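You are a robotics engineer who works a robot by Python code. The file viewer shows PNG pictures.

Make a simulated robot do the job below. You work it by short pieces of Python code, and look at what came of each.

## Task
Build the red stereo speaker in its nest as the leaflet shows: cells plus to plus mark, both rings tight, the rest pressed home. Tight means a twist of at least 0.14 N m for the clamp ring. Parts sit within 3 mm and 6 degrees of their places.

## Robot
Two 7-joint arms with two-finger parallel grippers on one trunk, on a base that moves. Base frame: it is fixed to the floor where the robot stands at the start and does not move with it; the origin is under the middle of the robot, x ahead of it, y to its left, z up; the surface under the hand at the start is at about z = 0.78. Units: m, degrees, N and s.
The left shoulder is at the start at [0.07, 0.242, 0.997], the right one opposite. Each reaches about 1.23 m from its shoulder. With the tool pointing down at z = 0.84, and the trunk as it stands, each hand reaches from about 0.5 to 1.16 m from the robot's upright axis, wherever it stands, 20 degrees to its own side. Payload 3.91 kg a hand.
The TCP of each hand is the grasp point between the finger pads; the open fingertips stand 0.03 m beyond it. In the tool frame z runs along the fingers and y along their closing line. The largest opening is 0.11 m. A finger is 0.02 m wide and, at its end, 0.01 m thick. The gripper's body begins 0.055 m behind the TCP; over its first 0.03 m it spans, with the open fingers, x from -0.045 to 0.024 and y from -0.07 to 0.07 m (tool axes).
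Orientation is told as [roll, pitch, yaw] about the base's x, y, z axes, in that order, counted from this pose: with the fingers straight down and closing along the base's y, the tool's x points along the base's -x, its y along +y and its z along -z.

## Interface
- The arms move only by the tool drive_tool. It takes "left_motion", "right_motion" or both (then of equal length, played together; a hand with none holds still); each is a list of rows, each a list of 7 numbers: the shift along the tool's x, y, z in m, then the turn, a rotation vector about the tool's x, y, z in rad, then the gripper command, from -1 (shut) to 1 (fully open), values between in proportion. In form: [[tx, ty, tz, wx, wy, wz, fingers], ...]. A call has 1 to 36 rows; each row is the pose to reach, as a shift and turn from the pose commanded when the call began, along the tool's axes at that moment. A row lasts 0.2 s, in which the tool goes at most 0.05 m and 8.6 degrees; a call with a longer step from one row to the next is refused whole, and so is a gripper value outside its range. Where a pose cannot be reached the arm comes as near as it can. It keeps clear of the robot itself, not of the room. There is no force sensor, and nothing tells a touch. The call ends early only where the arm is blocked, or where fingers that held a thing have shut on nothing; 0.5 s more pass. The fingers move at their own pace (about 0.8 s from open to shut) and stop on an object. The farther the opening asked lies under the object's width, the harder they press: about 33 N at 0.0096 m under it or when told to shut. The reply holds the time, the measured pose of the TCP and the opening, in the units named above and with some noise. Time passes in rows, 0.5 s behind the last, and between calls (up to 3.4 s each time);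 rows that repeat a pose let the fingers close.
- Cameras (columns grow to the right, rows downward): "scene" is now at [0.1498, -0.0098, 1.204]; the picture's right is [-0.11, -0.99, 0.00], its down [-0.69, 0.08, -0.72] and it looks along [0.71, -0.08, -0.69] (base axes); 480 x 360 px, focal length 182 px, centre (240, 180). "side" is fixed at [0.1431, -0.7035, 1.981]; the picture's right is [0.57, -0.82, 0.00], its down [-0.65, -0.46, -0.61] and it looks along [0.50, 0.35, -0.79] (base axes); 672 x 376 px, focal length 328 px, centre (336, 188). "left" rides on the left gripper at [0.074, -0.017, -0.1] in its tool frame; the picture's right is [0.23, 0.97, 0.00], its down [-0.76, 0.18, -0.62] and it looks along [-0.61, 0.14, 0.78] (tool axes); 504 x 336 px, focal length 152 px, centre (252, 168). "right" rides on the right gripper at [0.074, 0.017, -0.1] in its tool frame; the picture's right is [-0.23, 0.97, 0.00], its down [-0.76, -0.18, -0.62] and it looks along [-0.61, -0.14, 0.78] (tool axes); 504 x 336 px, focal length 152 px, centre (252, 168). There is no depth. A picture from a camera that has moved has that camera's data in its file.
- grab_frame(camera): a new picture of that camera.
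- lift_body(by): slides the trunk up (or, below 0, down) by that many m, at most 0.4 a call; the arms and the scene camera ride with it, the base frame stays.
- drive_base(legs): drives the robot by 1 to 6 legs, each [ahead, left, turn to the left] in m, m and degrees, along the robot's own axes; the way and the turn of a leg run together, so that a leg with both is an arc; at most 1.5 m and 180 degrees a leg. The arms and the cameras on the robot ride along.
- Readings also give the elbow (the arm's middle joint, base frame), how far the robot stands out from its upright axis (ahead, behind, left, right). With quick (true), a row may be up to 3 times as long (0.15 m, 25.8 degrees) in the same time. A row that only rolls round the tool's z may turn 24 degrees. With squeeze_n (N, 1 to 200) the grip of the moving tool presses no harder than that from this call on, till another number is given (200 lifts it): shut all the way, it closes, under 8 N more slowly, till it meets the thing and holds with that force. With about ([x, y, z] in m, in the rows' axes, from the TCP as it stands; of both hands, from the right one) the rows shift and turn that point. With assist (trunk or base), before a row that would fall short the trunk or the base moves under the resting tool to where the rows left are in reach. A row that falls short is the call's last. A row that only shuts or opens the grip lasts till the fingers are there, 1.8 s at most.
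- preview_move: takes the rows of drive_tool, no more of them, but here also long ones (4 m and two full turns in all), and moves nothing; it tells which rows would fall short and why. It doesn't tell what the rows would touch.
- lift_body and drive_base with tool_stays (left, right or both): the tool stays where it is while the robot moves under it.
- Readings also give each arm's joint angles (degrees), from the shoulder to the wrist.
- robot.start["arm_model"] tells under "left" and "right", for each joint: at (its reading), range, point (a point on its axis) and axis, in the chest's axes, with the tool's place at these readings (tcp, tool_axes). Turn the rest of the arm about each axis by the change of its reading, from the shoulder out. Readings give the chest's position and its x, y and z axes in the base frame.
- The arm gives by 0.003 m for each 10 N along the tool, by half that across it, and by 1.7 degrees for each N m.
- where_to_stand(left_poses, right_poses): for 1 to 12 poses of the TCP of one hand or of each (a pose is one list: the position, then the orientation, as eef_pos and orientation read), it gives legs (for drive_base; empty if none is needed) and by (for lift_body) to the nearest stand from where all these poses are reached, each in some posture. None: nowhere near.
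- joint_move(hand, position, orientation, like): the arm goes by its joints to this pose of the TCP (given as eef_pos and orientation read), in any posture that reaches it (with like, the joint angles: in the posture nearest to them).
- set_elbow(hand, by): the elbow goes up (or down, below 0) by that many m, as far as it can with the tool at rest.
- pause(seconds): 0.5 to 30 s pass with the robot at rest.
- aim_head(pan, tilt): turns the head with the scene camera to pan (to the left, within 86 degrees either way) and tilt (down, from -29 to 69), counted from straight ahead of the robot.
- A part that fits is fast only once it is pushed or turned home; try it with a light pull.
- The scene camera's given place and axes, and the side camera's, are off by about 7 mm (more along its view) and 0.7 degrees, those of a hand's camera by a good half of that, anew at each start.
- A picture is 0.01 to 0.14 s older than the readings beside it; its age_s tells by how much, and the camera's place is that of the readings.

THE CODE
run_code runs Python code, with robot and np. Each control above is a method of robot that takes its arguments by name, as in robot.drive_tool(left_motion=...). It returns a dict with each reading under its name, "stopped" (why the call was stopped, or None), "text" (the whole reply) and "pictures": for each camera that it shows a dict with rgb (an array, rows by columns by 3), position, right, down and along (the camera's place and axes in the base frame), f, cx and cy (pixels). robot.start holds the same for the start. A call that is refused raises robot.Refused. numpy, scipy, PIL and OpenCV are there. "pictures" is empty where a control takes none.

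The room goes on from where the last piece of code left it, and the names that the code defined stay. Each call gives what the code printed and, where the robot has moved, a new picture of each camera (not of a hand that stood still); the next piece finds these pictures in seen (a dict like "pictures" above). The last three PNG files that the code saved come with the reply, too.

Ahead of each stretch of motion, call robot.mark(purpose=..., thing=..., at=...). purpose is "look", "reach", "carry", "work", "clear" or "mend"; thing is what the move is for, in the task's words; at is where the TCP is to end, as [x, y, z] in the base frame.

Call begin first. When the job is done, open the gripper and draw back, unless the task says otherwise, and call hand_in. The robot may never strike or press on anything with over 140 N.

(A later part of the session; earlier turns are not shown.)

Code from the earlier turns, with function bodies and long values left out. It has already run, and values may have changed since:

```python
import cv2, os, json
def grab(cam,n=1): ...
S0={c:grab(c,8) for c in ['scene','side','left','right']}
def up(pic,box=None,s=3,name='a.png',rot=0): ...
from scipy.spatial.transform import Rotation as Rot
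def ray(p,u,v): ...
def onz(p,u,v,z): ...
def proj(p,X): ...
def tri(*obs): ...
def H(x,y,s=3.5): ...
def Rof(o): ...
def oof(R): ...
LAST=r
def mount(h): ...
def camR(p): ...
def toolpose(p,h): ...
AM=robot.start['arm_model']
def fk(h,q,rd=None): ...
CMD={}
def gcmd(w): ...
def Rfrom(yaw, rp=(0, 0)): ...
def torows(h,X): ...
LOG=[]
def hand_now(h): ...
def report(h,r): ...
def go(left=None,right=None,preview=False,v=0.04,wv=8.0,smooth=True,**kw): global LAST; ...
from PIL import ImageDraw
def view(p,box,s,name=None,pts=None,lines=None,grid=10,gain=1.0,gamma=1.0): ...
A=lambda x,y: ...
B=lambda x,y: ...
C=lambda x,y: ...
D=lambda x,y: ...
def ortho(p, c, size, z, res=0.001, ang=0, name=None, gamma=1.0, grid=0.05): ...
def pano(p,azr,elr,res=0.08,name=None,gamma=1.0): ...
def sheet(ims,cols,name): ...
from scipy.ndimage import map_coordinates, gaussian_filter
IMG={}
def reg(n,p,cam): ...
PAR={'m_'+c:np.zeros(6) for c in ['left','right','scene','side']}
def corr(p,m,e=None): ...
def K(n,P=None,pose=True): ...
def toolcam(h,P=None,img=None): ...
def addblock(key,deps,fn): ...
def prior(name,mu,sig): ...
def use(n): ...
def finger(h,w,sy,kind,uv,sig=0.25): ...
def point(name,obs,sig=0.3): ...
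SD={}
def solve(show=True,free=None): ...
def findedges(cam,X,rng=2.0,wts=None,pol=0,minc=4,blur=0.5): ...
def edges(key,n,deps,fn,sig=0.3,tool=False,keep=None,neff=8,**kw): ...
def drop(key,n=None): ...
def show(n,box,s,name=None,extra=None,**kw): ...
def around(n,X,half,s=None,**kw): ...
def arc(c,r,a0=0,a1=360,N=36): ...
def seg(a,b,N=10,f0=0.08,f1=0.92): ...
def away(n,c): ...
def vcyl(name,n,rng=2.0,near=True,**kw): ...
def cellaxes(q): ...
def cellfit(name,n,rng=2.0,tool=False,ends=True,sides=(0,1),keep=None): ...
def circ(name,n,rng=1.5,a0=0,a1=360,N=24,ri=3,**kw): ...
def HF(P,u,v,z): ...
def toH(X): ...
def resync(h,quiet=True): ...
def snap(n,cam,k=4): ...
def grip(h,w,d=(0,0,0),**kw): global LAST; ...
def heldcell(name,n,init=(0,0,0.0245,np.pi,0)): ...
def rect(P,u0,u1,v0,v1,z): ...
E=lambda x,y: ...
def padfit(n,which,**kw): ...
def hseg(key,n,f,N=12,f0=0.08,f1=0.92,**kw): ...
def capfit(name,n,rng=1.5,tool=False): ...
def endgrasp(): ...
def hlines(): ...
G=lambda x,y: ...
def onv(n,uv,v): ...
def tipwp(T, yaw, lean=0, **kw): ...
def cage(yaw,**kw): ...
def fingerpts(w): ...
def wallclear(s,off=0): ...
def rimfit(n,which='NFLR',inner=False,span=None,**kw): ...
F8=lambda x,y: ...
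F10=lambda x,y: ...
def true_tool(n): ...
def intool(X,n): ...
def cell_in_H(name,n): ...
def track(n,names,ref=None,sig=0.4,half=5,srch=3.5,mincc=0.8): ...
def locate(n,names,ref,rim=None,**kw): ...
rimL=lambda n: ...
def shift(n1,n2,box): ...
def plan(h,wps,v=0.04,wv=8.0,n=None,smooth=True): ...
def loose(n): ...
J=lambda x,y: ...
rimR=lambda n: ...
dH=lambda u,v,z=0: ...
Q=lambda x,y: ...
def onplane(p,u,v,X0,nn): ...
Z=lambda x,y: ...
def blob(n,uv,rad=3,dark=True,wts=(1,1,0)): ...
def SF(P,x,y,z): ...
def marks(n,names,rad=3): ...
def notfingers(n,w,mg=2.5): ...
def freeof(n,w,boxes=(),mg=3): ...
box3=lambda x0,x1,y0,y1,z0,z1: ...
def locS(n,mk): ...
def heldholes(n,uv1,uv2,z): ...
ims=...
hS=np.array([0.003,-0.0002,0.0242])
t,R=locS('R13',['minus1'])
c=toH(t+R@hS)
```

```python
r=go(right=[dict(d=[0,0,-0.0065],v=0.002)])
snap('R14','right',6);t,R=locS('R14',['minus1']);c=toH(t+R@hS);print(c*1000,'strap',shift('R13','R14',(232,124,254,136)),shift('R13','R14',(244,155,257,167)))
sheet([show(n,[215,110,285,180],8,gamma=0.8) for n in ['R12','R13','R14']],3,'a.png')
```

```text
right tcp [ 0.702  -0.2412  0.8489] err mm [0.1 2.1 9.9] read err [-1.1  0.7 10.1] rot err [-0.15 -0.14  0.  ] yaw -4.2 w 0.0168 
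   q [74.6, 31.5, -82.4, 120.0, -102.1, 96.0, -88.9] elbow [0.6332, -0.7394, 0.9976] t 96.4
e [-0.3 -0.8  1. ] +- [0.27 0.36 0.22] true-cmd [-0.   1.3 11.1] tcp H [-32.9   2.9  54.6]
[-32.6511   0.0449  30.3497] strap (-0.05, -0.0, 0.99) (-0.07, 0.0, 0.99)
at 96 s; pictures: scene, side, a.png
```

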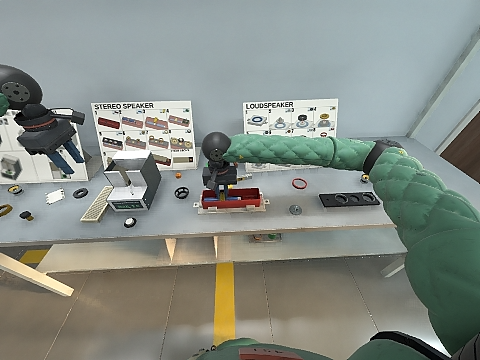

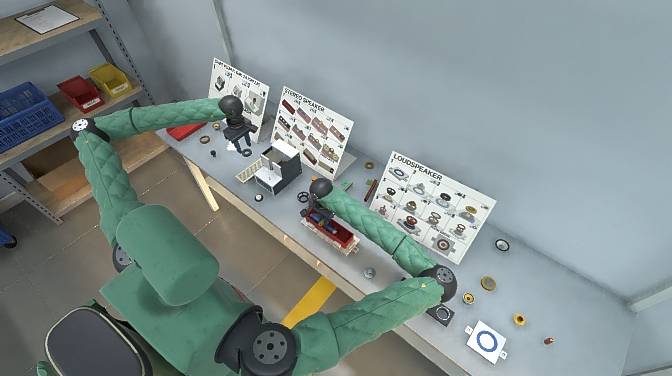

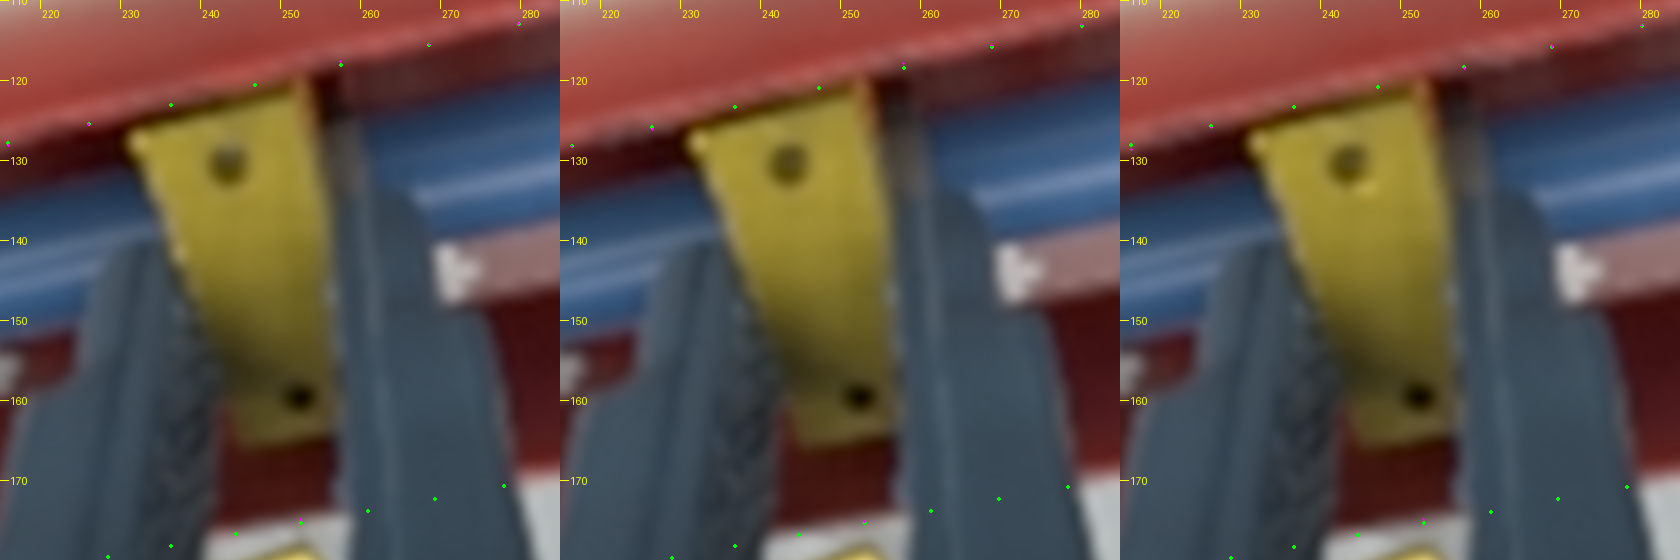

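```python
robot.mark(purpose='work',thing='yellow strap: light pull',at=(CMD['right']['p']+[0,0,0.0145]).tolist())
r=go(right=[dict(d=[0,0,0.0145],v=0.005)])
snap('R15','right',6);t,R=locS('R15',['minus1']);c=toH(t+R@hS);print(c*1000,'strap',shift('R14','R15',(232,124,254,136)),'nest',shift('R14','R15',(325,55,350,75)),'rimL',shift('R14','R15',(318,140,338,168)),'rimR',shift('R14','R15',(92,148,115,170)),'nestR',shift('R14','R15',(92,115,112,135)))
```

```text
right tcp [ 0.702  -0.2414  0.8516] err mm [ 0.1  1.8 -1.9] read err [-1.3  0.8 -2.1] rot err [-0.14 -0.05 -0.05] yaw -4.2 w 0.0168 
   q [74.8, 31.5, -82.2, 120.4, -101.8, 96.2, -88.4] elbow [0.6347, -0.7383, 1.0003] t 97.8
e [-0.9 -0.6  0.4] +- [0.28 0.36 0.22] true-cmd [-0.6  1.2 -1.4] tcp H [-32.8   2.3  56.6]
[-32.5317  -0.6076  32.413 ] strap (-0.03, -0.01, 0.99) nest (-1.38, 1.37, 0.99) rimL (-0.82, -0.83, 1.0) rimR (2.78, -0.67, 0.99) nestR (2.05, 0.07, 0.98)
at 98 s; pictures: scene, side
```

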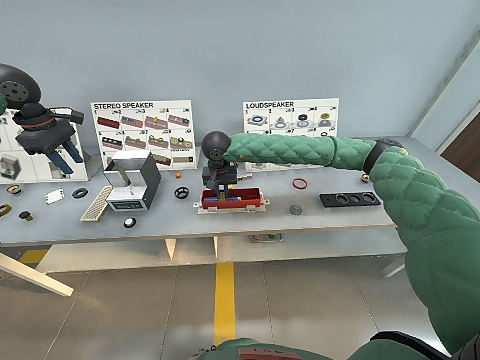

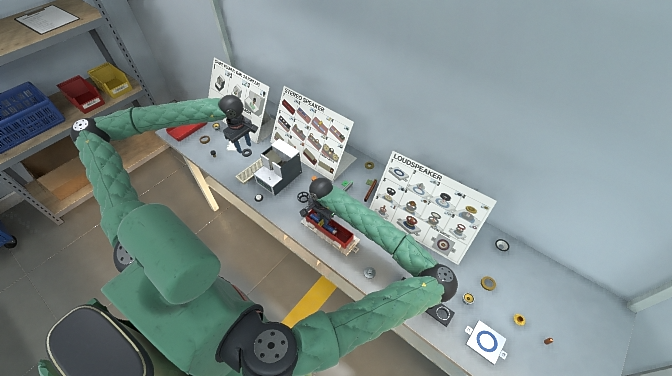

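```python
stp=(PAR['sh1']+PAR['sh2'])/2
ims=[ortho(K(n),stp,(0.056,0.026),stp[2],0.00007,-15.6) for n in ['R2','R3','R4']]+[ortho(toolcam('right',img=n),(0.002,0),(0.056,0.026),0.0218,0.00007,180) for n in ['R5','R7']]
sheet(ims,5,'a.png')
for im in ims:
    a=np.array(im).astype(float)[...,:2].sum(-1);out=[]
    for yc in (400+228,400-228):
        sub=a[yc-60:yc+60,185-70:185+70];bg=np.median(np.r_[sub[:,:8].ravel(),sub[:,-8:].ravel()]);mn=np.percentile(sub,3);m=sub<(bg+mn)/2
        out.append((round(2*np.sqrt(m.sum()/np.pi)*0.07,2),round(m.any(0).sum()*0.07,2)))
    print('near, far hole',out)
ang=np.degrees(PAR['H'][3])
ims=[ortho(K(n),HF(PAR,-0.0328,0,0),(0.056,0.026),PAR['H'][2]+0.020,0.00007,ang,gamma=0.7) for n in ['R1','L5','L6','L7','L8']]
for im in ims:
    d=ImageDraw.Draw(im)
    for yc in (400-227,400+227): d.rectangle([185-79,yc-79,185+79,yc+79],outline=(0,255,0))
sheet(ims,5,'b.png')
```

```text
near, far hole [(np.float64(4.54), np.float64(4.55)), (np.float64(4.55), np.float64(4.69))]
near, far hole [(np.float64(4.35), np.float64(4.34)), (np.float64(4.3), np.float64(4.55))]
near, far hole [(np.float64(4.64), np.float64(4.55)), (np.float64(4.11), np.float64(4.06))]
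near, far hole [(np.float64(4.61), np.float64(4.76)), (np.float64(3.85), np.float64(3.85))]
near, far hole [(np.float64(4.44), np.float64(4.34)), (np.float64(3.88), np.float64(3.85))]
at 98 s; pictures: a.png, b.png
```

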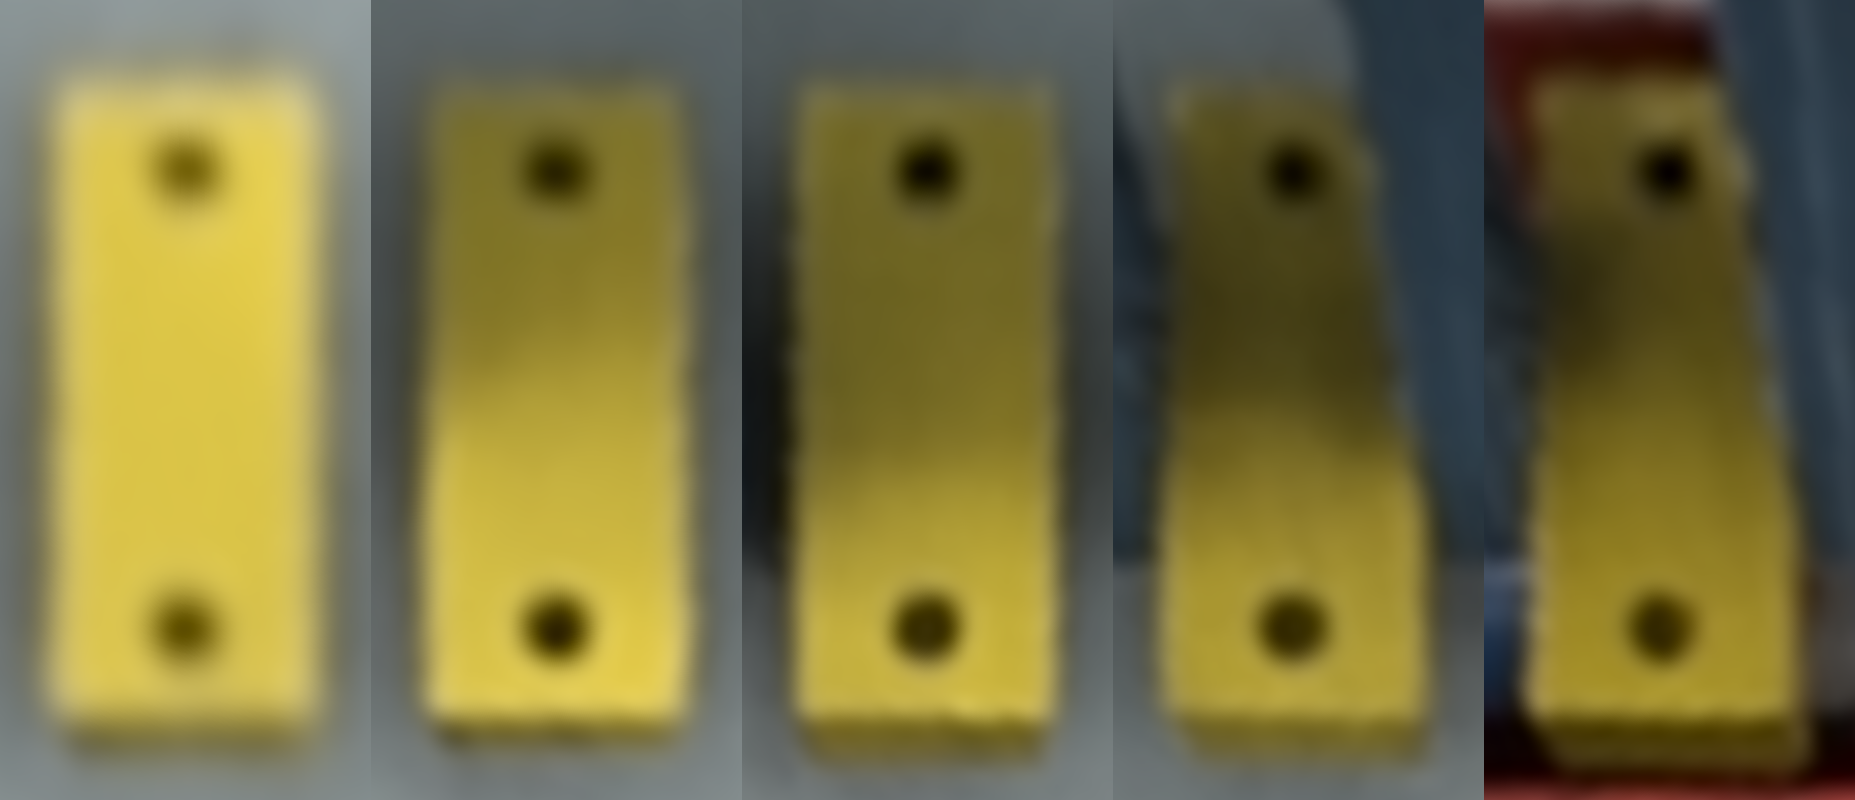

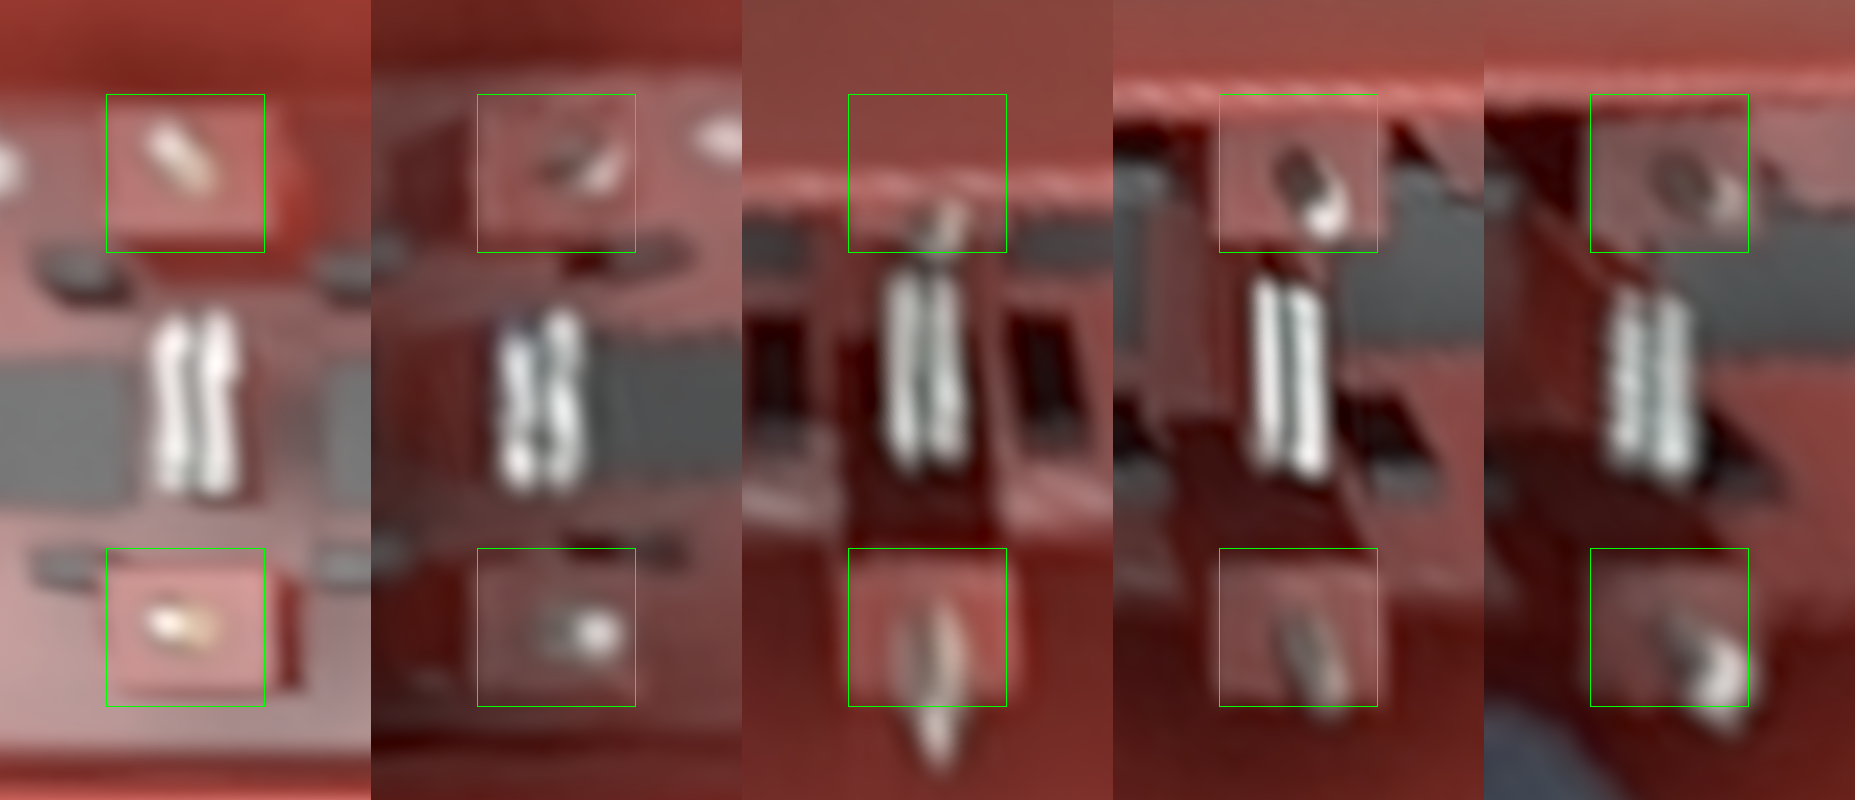

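```python
robot.mark(purpose='work',thing='yellow strap: lift clear and press home again',at=(CMD['right']['p']+[0,0,-0.002]).tolist())
r=go(right=[dict(d=[0,0,0.016],v=0.006),dict(d=dH(-0.0002,0.0004,0),t=2),dict(d=[0,0,-0.0135],v=0.005),dict(d=[0,0,-0.0052],v=0.0015)],smooth=0.5)
snap('R16','right',6);t,R=locS('R16',['minus1']);c=toH(t+R@hS);print(c*1000,'strap',shift('R14','R16',(232,124,254,136)))
```

```text
right tcp [ 0.7014 -0.2435  0.85  ] err mm [-0.9 -0.4 -0.8] read err [-1.5  1.8 -1.2] rot err [-0.1  -0.24 -0.2 ] yaw -4.2 w 0.0168 
   q [75.2, 31.6, -82.9, 120.4, -101.9, 95.6, -88.4] elbow [0.6304, -0.7401, 1.0043] t 100.4
e [0.1 1.2 0.3] +- [0.27 0.36 0.22] true-cmd [-0.6  0.9 -0.4] tcp H [-32.7   2.8  54.9]
[-32.4605  -0.0995  30.7031] strap (0.04, 0.05, 0.99)
at 100 s; pictures: scene, side
```

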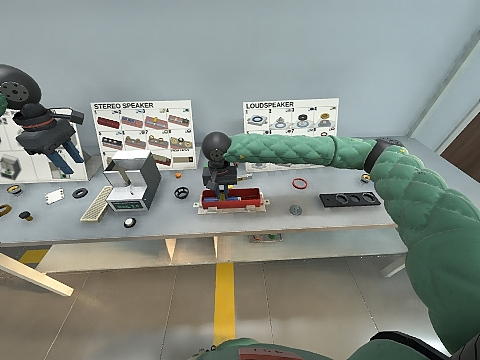

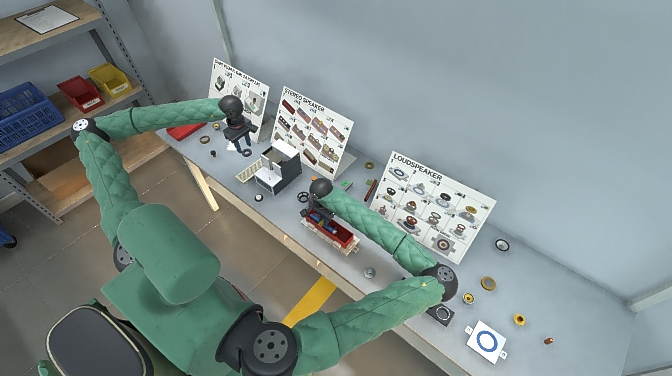

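```python
for n in ['nestFL','nestNL','tabLF','tabLN','ytab','ytabc','ytabd']: print(n,PAR[n],SD[n][2])
loose('L9');track('L9',['nestFL','tabLF','ytab','ytabc','ytabd'],None,srch=4);solve(False,free=['e_L9']);print(PAR['e_L9'])
a=toH(PAR['nestFL'])
L=[(np.array([HF(PAR,a[0],a[1],z-PAR['H'][2]),HF(PAR,a[0]+0.04,a[1],z-PAR['H'][2])]),i%4) for i,z in enumerate([0.780,0.783,PAR['nestFL'][2]])]
sheet([show('L9',[195,28,255,78],15,extra=L),show('L6',[205,22,265,72],15,extra=L)],2,'a.png')
tc=toolcam('right')
import matplotlib; matplotlib.use('Agg'); import matplotlib.pyplot as plt
fig,ax_=plt.subplots(1,3,figsize=(16,5))
for i,n in enumerate(['R5','R6','R7']):
    zs=np.arange(-6,18,0.25);u=np.array([[proj(tc,[0.0242,y,0.0218+z/1000]) for y in np.linspace(-0.006,0.006,13)] for z in zs])
    for c_,cn in enumerate('rgb'): ax_[i].plot(zs,map_coordinates(IMG[n]['rgbf'][...,c_],[u[...,1]-.5,u[...,0]-.5],order=3).mean(1),cn)
    ax_[i].grid();ax_[i].set_xticks(range(-6,18,2))
fig.savefig('b.png');plt.close(fig)
```

```text
nestFL [ 0.7502 -0.1537  0.7907] 0.0007163614586783753
nestNL [ 0.6598 -0.1477  0.7908] 0.0008402423355876824
tabLF [ 0.7183 -0.1295  0.7855] 0.0007780103011222582
tabLN [ 0.6946 -0.1281  0.7851] 0.0008421057787792507
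ytab [ 0.7928 -0.2717  0.7858] 0.0007841663255538508
ytabc [ 0.7813 -0.288   0.785 ] 0.0008519799470680665
ytabd [ 0.7762 -0.2597  0.7851] 0.0008362149442821577
  no match ytab 0.9
tracked {'nestFL': [-0.6, 1.5], 'tabLF': [-0.5, -0.6], 'ytabc': [-1.3, 2.8], 'ytabd': [1.1, 0.6]}
[-0.0002  0.0005 -0.0009  0.0007  0.0006  0.0062]
Traceback (most recent call last):
  File "code70", line 8, in <module>
    import matplotlib; matplotlib.use('Agg'); import matplotlib.pyplot as plt
    ^^^^^^^^^^^^^^^^^
ModuleNotFoundError: No module named 'matplotlib'
at 100 s; pictures: a.png
```

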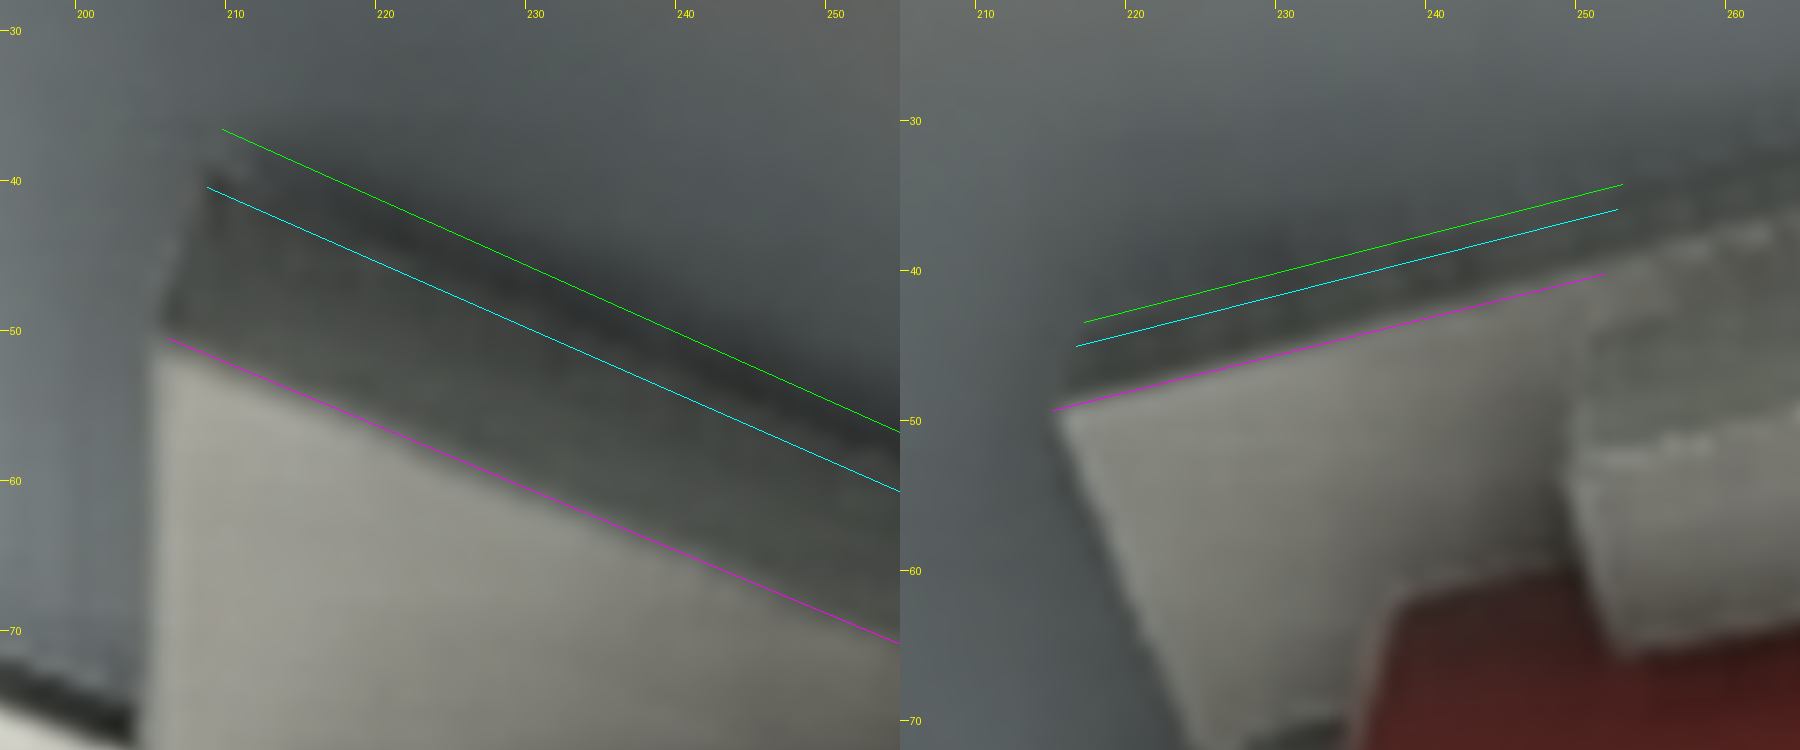

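```python
robot.mark(purpose='work',thing='yellow strap: press home and light pull',at=(CMD['right']['p']).tolist())
r=go(right=[dict(d=[0,0,-0.014],v=0.004),dict(t=3),dict(d=[0,0,0.0125],v=0.005),dict(d=[0,0,0.0031],v=0.001)],smooth=0.5)
snap('R17','right',8);t,R=locS('R17',['minus1']);c=toH(t+R@hS);print(c*1000)
for a in ['R14','R16']: print('strap',shift(a,'R17',(232,124,254,136)),'nest',shift(a,'R17',(325,55,350,75)),'rimL',shift(a,'R17',(318,140,338,168)),'rimR',shift(a,'R17',(92,148,115,170)),'nestR',shift(a,'R17',(92,115,112,135)))
```

```text
right tcp [ 0.702  -0.2424  0.8514] err mm [-0.3  0.7 -1. ] read err [-1.2  1.8 -2.3] rot err [-0.12  0.02 -0.04] yaw -4.2 w 0.0168 
   q [75.2, 31.6, -82.8, 120.4, -101.7, 95.6, -88.5] elbow [0.6304, -0.7401, 1.0043] t 103.2
e [-0.4  0.2 -2.2] +- [0.27 0.36 0.22] true-cmd [-0.5  1.  -3. ] tcp H [-32.8   2.9  53.9]
[-32.5621  -0.0652  29.6629]
strap (0.14, 0.49, 0.94) nest (-0.42, 0.15, 1.0) rimL (0.36, 0.38, 1.0) rimR (-0.4, 0.65, 0.99) nestR (0.53, -0.16, 0.98)
strap (0.13, 0.47, 0.95) nest (-0.33, -0.17, 1.0) rimL (0.31, 0.53, 1.0) rimR (-1.06, 0.52, 1.0) nestR (0.11, -0.21, 0.99)
at 103 s; pictures: scene, side
```

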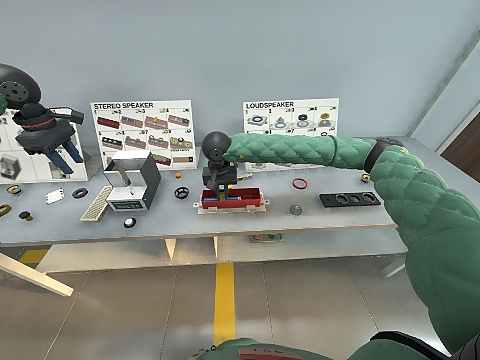

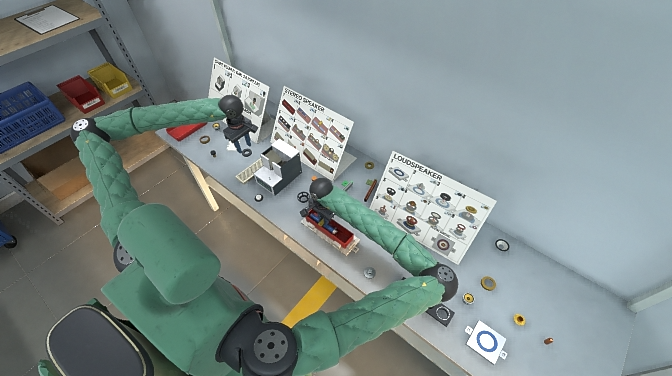

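```python
robot.mark(purpose='clear',thing='yellow strap',at=[0.66,-0.76,0.94])
r=go(right=[dict(d=[0,0,-0.0028],t=1.5),dict(t=1),dict(w=0.028,t=1.5),dict(t=1)],smooth=0.3)
r=go(right=[dict(d=[0,0,0.035],v=0.02),dict(p=[0.69,-0.36,0.93],yaw=-28,w=0.045),dict(p=[0.66,-0.76,0.94],yaw=-94,w=0.078)])
snap('R18','right',6);snap('s18','scene',4);snap('sd18','side',4)
view(IMG['R18'],(170,0,350,200),7,'a.png',gamma=0.7)
k=K('l0')
for q in [(650,535),(735,553),(623,492),(745,527)]: print('wall foot',onz(k,504-q[0]/6,260-q[1]/6,0.0),onz(k,504-q[0]/6,260-q[1]/6,0.08))
sheet([view(S0['scene'],(0,175,120,235),10,gamma=0.8),view(IMG['L4'],(290,0,410,60),10,gamma=0.6)],1,'b.png')
view(IMG['sd18'],(295,200,365,260),14,'c.png')
```

```text
right tcp [ 0.703  -0.2436  0.8483] err mm [ 0.6 -0.5 -1.3] read err [-1.7  0.3 -3.3] rot err [-0.18 -0.12 -0.05] yaw -4.2 w 0.0276 
   q [75.1, 31.6, -83.0, 120.4, -102.1, 95.5, -88.5] elbow [0.6354, -0.7397, 1.0015] t 104.6
right tcp [ 0.6592 -0.7581  0.9392] err mm [-0.8  1.9 -0.8] read err [-1.4  2.3 -2.7] rot err [0.16 0.04 0.3 ] yaw -94.0 w 0.0782 
   q [71.3, 87.3, -69.6, 124.2, -89.8, 91.6, -49.5] elbow [0.2291, -1.0253, 1.1156] t 109.0
wall foot [1.3058 1.9742 0.    ] [1.2637 1.8634 0.08  ]
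wall foot [1.3062 1.8068 0.    ] [1.264  1.7074 0.08  ]
wall foot [1.3764 2.0987 0.    ] [1.3295 1.9795 0.08  ]
wall foot [1.358  1.8327 0.    ] [1.3123 1.7315 0.08  ]
at 109 s; pictures: scene, right, side, a.png, b.png, c.png
```

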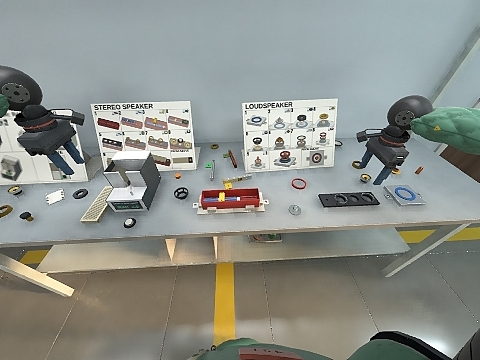

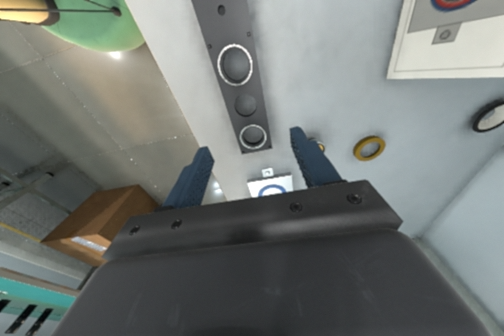

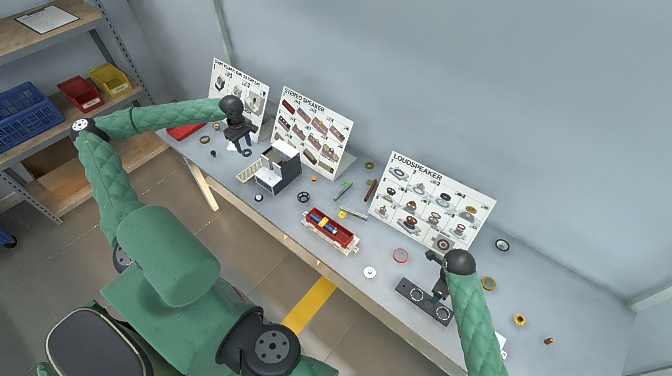

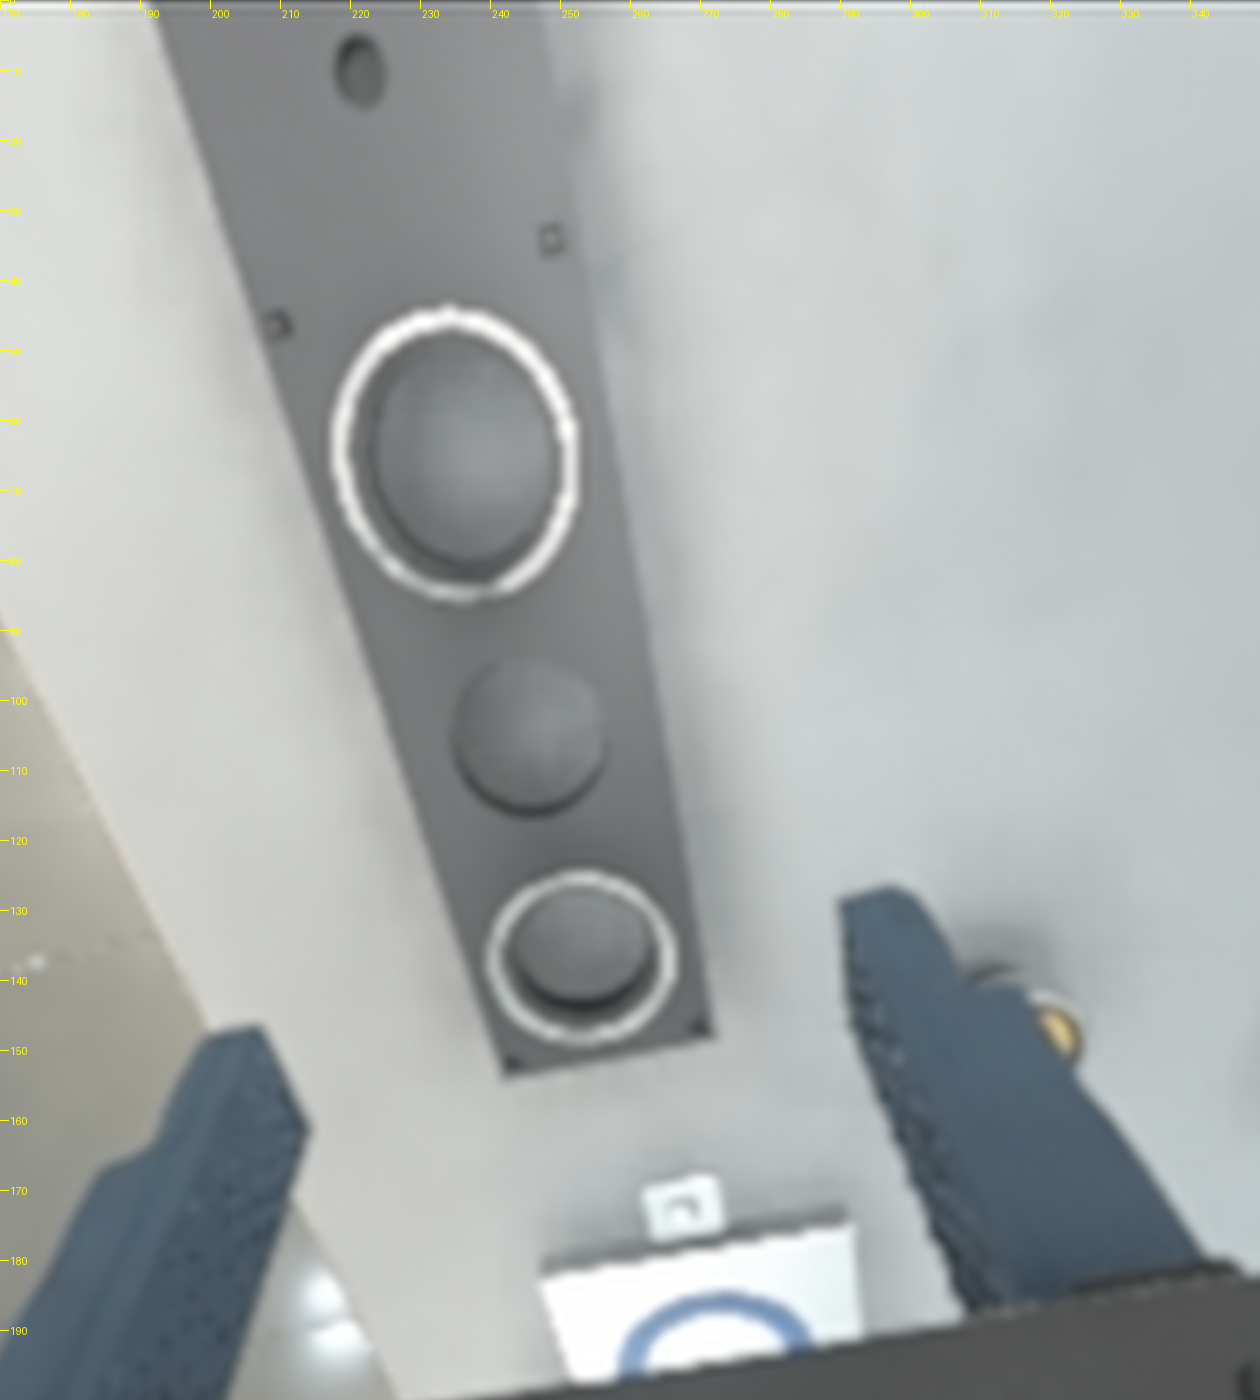

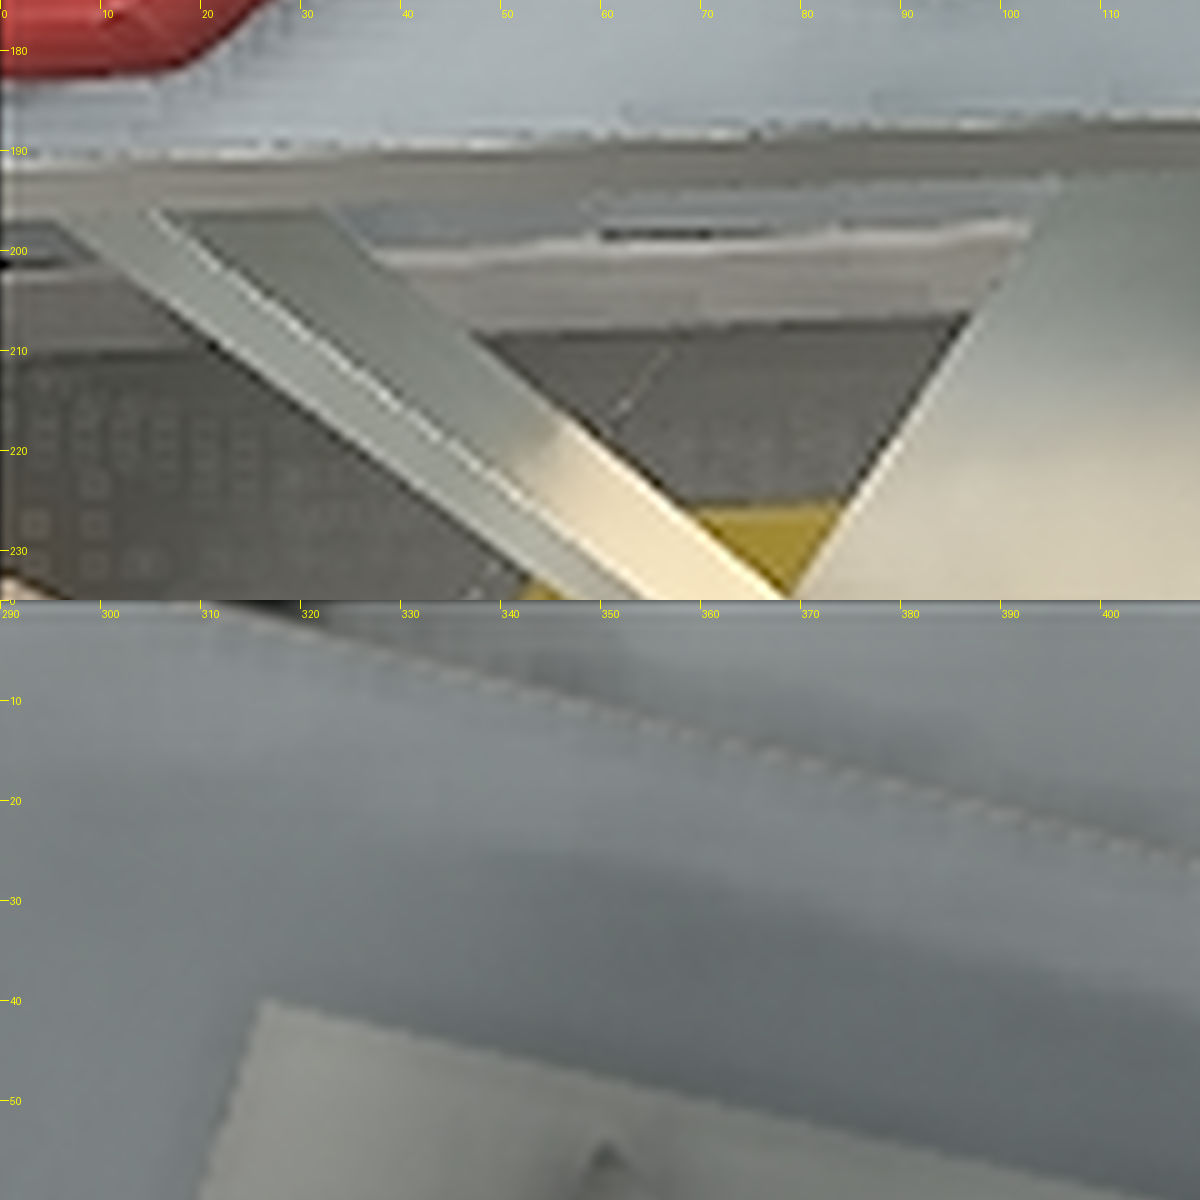

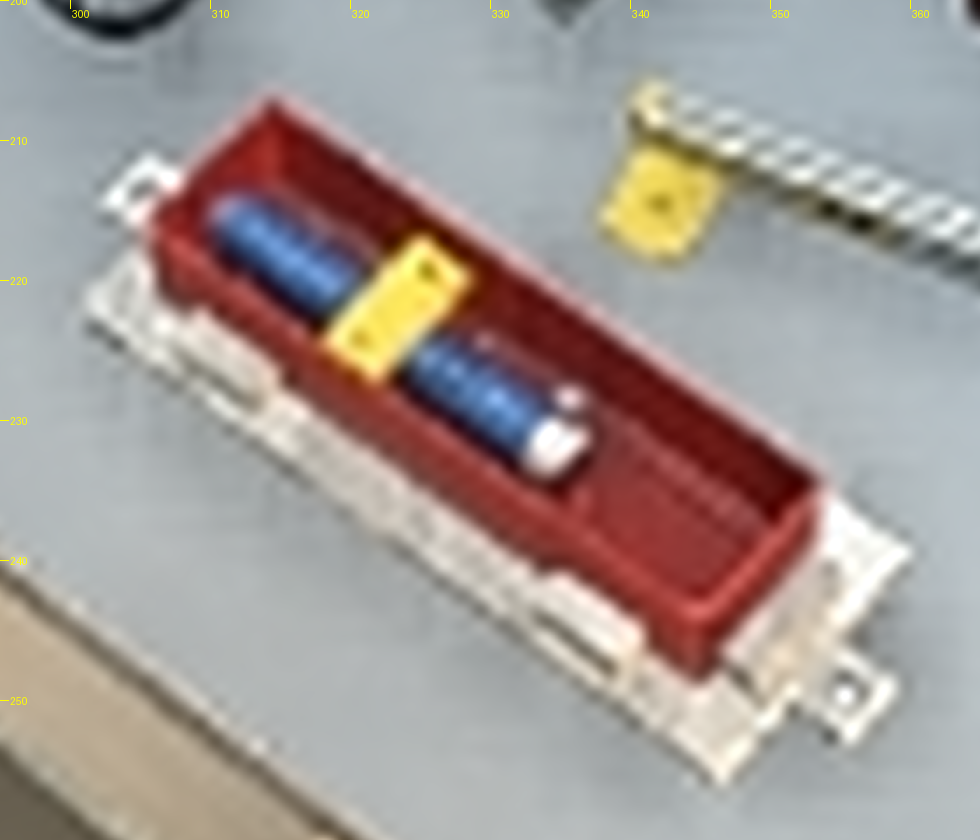

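```python
# tie the fixed cameras to known points
def fixed(n,lst,sig=0.6):
    for i,(X,uv) in enumerate(lst): addblock(('fx',n,i),use(n),lambda P,X=np.array(X[:3]),uv=np.array(uv):(proj(K(n,P),X)-uv)/sig)
mid=lambda k:PAR[k][:3]-[0,0,0.005]
fixed('s0',[(mid('ringL'),(64,163)),(PAR['drvL'],(72.3,144.3)),(mid('ringR'),(406.8,127)),(PAR['drvR'],(420.2,134.7)),(mid('magnet'),(137,149.3)),(PAR['nestNL'],(260.2,164)),(PAR['gr_nl'],(146,169.5))])
fixed('sd',[(mid('ringL'),(204.8,139.6)),(PAR['drvL'],(216.3,125.4)),(mid('ringR'),(488.5,283.4)),(PAR['drvR'],(468.9,298.2)),(mid('magnet'),(246.8,152.6)),(PAR['nestNL'],(300.9,221.5)),(PAR['ytab'],(342.2,214.5))])
fixed('s3',[(PAR['drvL'],(13.5,189)),(mid('ringR'),(359.5,164.2)),(PAR['drvR'],(367,176.3)),(mid('magnet'),(79.7,193.2)),(PAR['nestNL'],(197,213)),(PAR['ytab'],(228.5,185.3))])
solve(True,free=['m_scene','m_side'])
for q in [(5,210.2),(50,208.3),(95,206.7)]: print('foot',onz(K('s0'),*q,0))
print('top right',tri((K('s0'),129.3,64),(K('sd'),269.7,87.2),(K('s3'),71.5,108),(K('s1'),48.8,72.3)))
print('top left',tri((K('s0'),21,65.8),(K('sd'),214.2,57)))
print('stereo tl',tri((K('L4'),1362/3.5,298/3.5),(K('s0'),145,61),(K('sd'),284.1,85.6)))
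for q in [(0,265),(435,335),(860,405)]: print('top edge',onz(K('L4'),q[0]/3.5,q[1]/3.5,1.04))
for q in [(217,210),(183,158)]: print('leg',onz(K('sd'),*q,0),onz(K('sd'),*q,0.74))
for q in [(245,290),(280,331),(335,287),(321,277)]: print('floor line',onz(K('sd'),*q,0))
for q in [(248.5,232),(257,335)]: print('floor line',onz(K('s0'),*q,0))
view(IMG['R18'],(380,140,504,336),6,'a.png',gamma=0.9)
```

```text
chi2 12.7 n 40
m_left [ 0.8  1.2 -3.9] [-0.35  0.07 -0.3 ] +- [0.2 0.3 0.4] [0.08 0.07 0.05]
m_right [ 2.3 -0.  -0.4] [-0.17  0.07  0.21] +- [0.2 0.4 0.4] [0.1  0.08 0.06]
m_scene [ 4.5 -0.7 -3.4] [ 0.6  -0.13  0.62] +- [2.  3.8 1.1] [0.29 0.1  0.07]
m_side [  0.   -0.6 -10.1] [ 0.26 -0.28  0.09] +- [5.1 5.3 2.7] [0.21 0.18 0.13]
big []
foot [1.3016 1.8295 0.    ]
foot [1.2758 1.4663 0.    ]
foot [1.2462 1.0964 0.    ]
top right (array([1.051 , 0.3297, 1.0462]), array([0.0005, 0.0008, 0.0005, 0.0007]))
top left (array([1.0806, 0.75  , 1.0471]), array([0.0013, 0.0013]))
stereo tl (array([1.1014, 0.2808, 1.0462]), array([0.0013, 0.0006, 0.0012]))
top edge [1.0723 0.6414 1.04  ]
top edge [1.066  0.5321 1.04  ]
top edge [1.0585 0.4091 1.04  ]
leg [0.7299 0.7846 0.    ] [0.5099 0.2299 0.74  ]
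leg [0.9257 1.4085 0.    ] [0.6329 0.6216 0.74  ]
floor line [ 0.4184  0.1909 -0.    ]
floor line [ 0.3611 -0.1453  0.    ]
floor line [ 0.7537 -0.2543  0.    ]
floor line [ 0.7558 -0.1441  0.    ]
floor line [ 0.8504 -0.1518  0.    ]
floor line [ 0.2671 -0.1055  0.    ]
at 109 s; pictures: a.png
```

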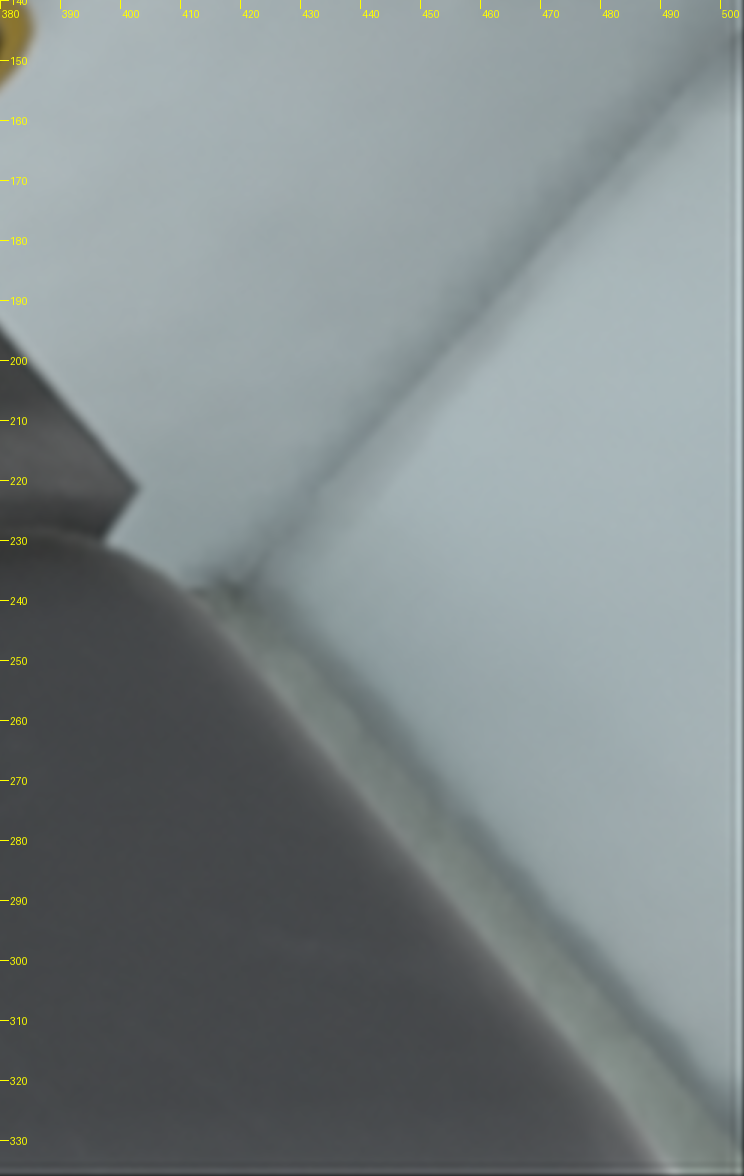

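```python
def fkc(h,q,c,C):
    m=AM[h]; R=np.eye(3); t=np.zeros(3); pts=[];axs=[]
    for i in range(7):
        p=np.array(m['point'][i]); a=np.array(m['axis'][i]); a=a/np.linalg.norm(a)
        pts.append(R@p+t);axs.append(R@a)
        Q=cv2.Rodrigues(a*np.radians(q[i]-m['at'][i]))[0]
        t=t+R@(p-Q@p); R=R@Q
    return C@(R@np.array(m['tcp'])+t)+c, C@R@np.array(m['tool_axes']).T, np.array(pts)@C.T+c, np.array(axs)@C.T
def chest(bx,by,hd,z):
    Q=Rot.from_euler('z',hd,degrees=True).as_matrix();return np.array([bx,by,z])+Q@[0.019,0,0],Q@Rot.from_euler('y',0.0178).as_matrix()
print(fkc('left',LAST['left_joint angles'],*chest(*LAST['robot x, y, heading'],LAST['chest position'][2]))[0],LAST['left_eef_pos'])
def ik(h,p,R,c,C,q0,j3):
    q=np.array(q0,float);q[2]=j3;idx=[0,1,3,4,5,6]
    for it in range(40):
        t,Rt,pts,axs=fkc(h,q,c,C);e=np.r_[p-t,0.3*cv2.Rodrigues(R@Rt.T)[0].ravel()]
        if np.linalg.norm(e)<3e-4: return q,pts
        J=np.hstack([np.cross(axs,t-pts),0.3*axs]).T[:,idx];dq=np.linalg.solve(J.T@J+1e-4*np.eye(6),J.T@e);q[idx]+=np.degrees(dq*min(1,0.4/np.abs(dq).max()))
    return None,None
e0,e1=np.array([1.054,0.33,1.046]),np.array([1.0836,0.75,1.046]);b0_,b1_=np.array([0.905,0.34,0.785]),np.array([0.934,0.76,0.785])
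LP=np.array([e0+(e1-e0)*a for a in np.linspace(0,1,60)]+[e1+(b1_-e1)*a for a in np.linspace(0,1,20)])
nW=np.array([0.9976,-0.0688,0])
def armclear(E_,W_):
    s=np.linspace(0,1,40);P_=W_+(E_-W_)*s[:,None];rad=0.044+0.012*s
    return (np.linalg.norm(P_[:,None]-LP[None],axis=2).min(1)-rad).min(),(1.185-P_@nW-rad).min(),(np.linalg.norm(P_[:,:2]-[1.215,0.795],axis=1)-0.025-rad).min()
pB=np.array([1.174,0.638,0.83]);RB=Rfrom(88,(0,-4))
rg=np.array(AM['left']['range'])
for bx,by,hd in [(0.31,0.15,0),(0.31,0.35,0),(0.31,0.5,0),(0.33,0.65,0),(0.3,0.35,-20),(0.3,0.5,-20),(0.3,0.62,-25)]:
    for z in [1.12,1.3,1.48]:
        c,C=chest(bx,by,hd,z);out=[]
        for j3 in [-95,-110,-125,-140]:
            q,pts=ik('left',pB,RB,c,C,[90,40,-100,70,-90,70,-40],j3)
            if q is None or (q<rg[:,0]).any() or (q>rg[:,1]).any(): out.append('   -   ');continue
            out.append('%4d/%.2f'%(armclear(pts[3],pts[5])[0]*1000,pts[3][2]))
        print(bx,by,hd,z,out)
print('shelf',tri((K('s0'),87,240),(K('s1'),15,262)),tri((K('s0'),445,219),(K('s3'),410,249)))
print([ (round(l[1]['left_joint angles'][2]),round(l[1]['left_elbow'][2],2)) for l in LOG[:24]])
```

```text
[0.7258 0.1754 1.0213] [0.7192, 0.1792, 1.0227]
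0.31 0.15 0 1.12 [' -33/1.09', ' -41/1.14', ' -39/1.19', ' -29/1.25']
0.31 0.15 0 1.3 [' -38/1.20', ' -30/1.24', ' -21/1.29', ' -11/1.33']
0.31 0.15 0 1.48 [' -23/1.28', ' -15/1.32', '  -7/1.36', '   0/1.39']
0.31 0.35 0 1.12 [' -34/1.09', ' -40/1.15', ' -30/1.22', ' -17/1.28']
0.31 0.35 0 1.3 [' -38/1.18', ' -26/1.23', ' -13/1.29', '  -2/1.35']
0.31 0.35 0 1.48 [' -22/1.26', ' -12/1.31', '  -2/1.35', '   5/1.40']
0.31 0.5 0 1.12 [' -40/1.08', ' -37/1.16', ' -21/1.23', '  -8/1.31']
0.31 0.5 0 1.3 [' -38/1.16', ' -22/1.23', '  -7/1.29', '   3/1.36']
0.31 0.5 0 1.48 [' -23/1.24', ' -11/1.29', '   0/1.35', '   8/1.39']
0.33 0.65 0 1.12 [' -30/1.08', ' -28/1.16', ' -11/1.25', '   0/1.32']
0.33 0.65 0 1.3 [' -36/1.14', ' -16/1.22', '   0/1.29', '   9/1.36']
0.33 0.65 0 1.48 [' -22/1.22', '  -8/1.28', '   3/1.33', '  11/1.38']
0.3 0.35 -20 1.12 [' -38/1.10', ' -43/1.13', ' -39/1.16', ' -30/1.21']
0.3 0.35 -20 1.3 [' -27/1.22', ' -20/1.25', ' -12/1.29', '  -4/1.33']
0.3 0.35 -20 1.48 ['  -9/1.32', '  -1/1.35', '   5/1.38', '  12/1.42']
0.3 0.5 -20 1.12 [' -41/1.10', ' -39/1.14', ' -26/1.19', ' -13/1.25']
0.3 0.5 -20 1.3 [' -26/1.20', ' -14/1.24', '  -3/1.29', '   6/1.35']
0.3 0.5 -20 1.48 ['  -8/1.29', '   1/1.33', '  10/1.37', '  17/1.42']
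0.3 0.62 -25 1.12 [' -26/1.09', ' -25/1.15', ' -16/1.20', '  -3/1.27']
0.3 0.62 -25 1.3 [' -20/1.19', '  -7/1.24', '   4/1.29', '  13/1.35']
0.3 0.62 -25 1.48 ['  -3/1.28', '   6/1.32', '  15/1.37', '  21/1.41']
shelf (array([0.6836, 0.6818, 0.4   ]), array([0.0109, 0.0109])) (array([ 0.6449, -1.3557,  0.2409]), array([0.0037, 0.0037]))
[(-83, 1.14), (-88, 1.11), (-89, 1.1), (-84, 1.18), (-89, 1.08), (-103, 1.17), (-104, 1.16), (-103, 1.16), (-101, 1.1), (-110, 1.22), (-127, 1.31), (-131, 1.32), (-132, 1.33), (-132, 1.33), (-132, 1.33), (-122, 1.17), (-125, 1.16), (-108, 1.21), (-110, 1.19), (-110, 1.18), (-111, 1.18), (-111, 1.18), (-108, 1.19), (-108, 1.19)]
at 109 s; pictures: none, as the robot has not moved
```

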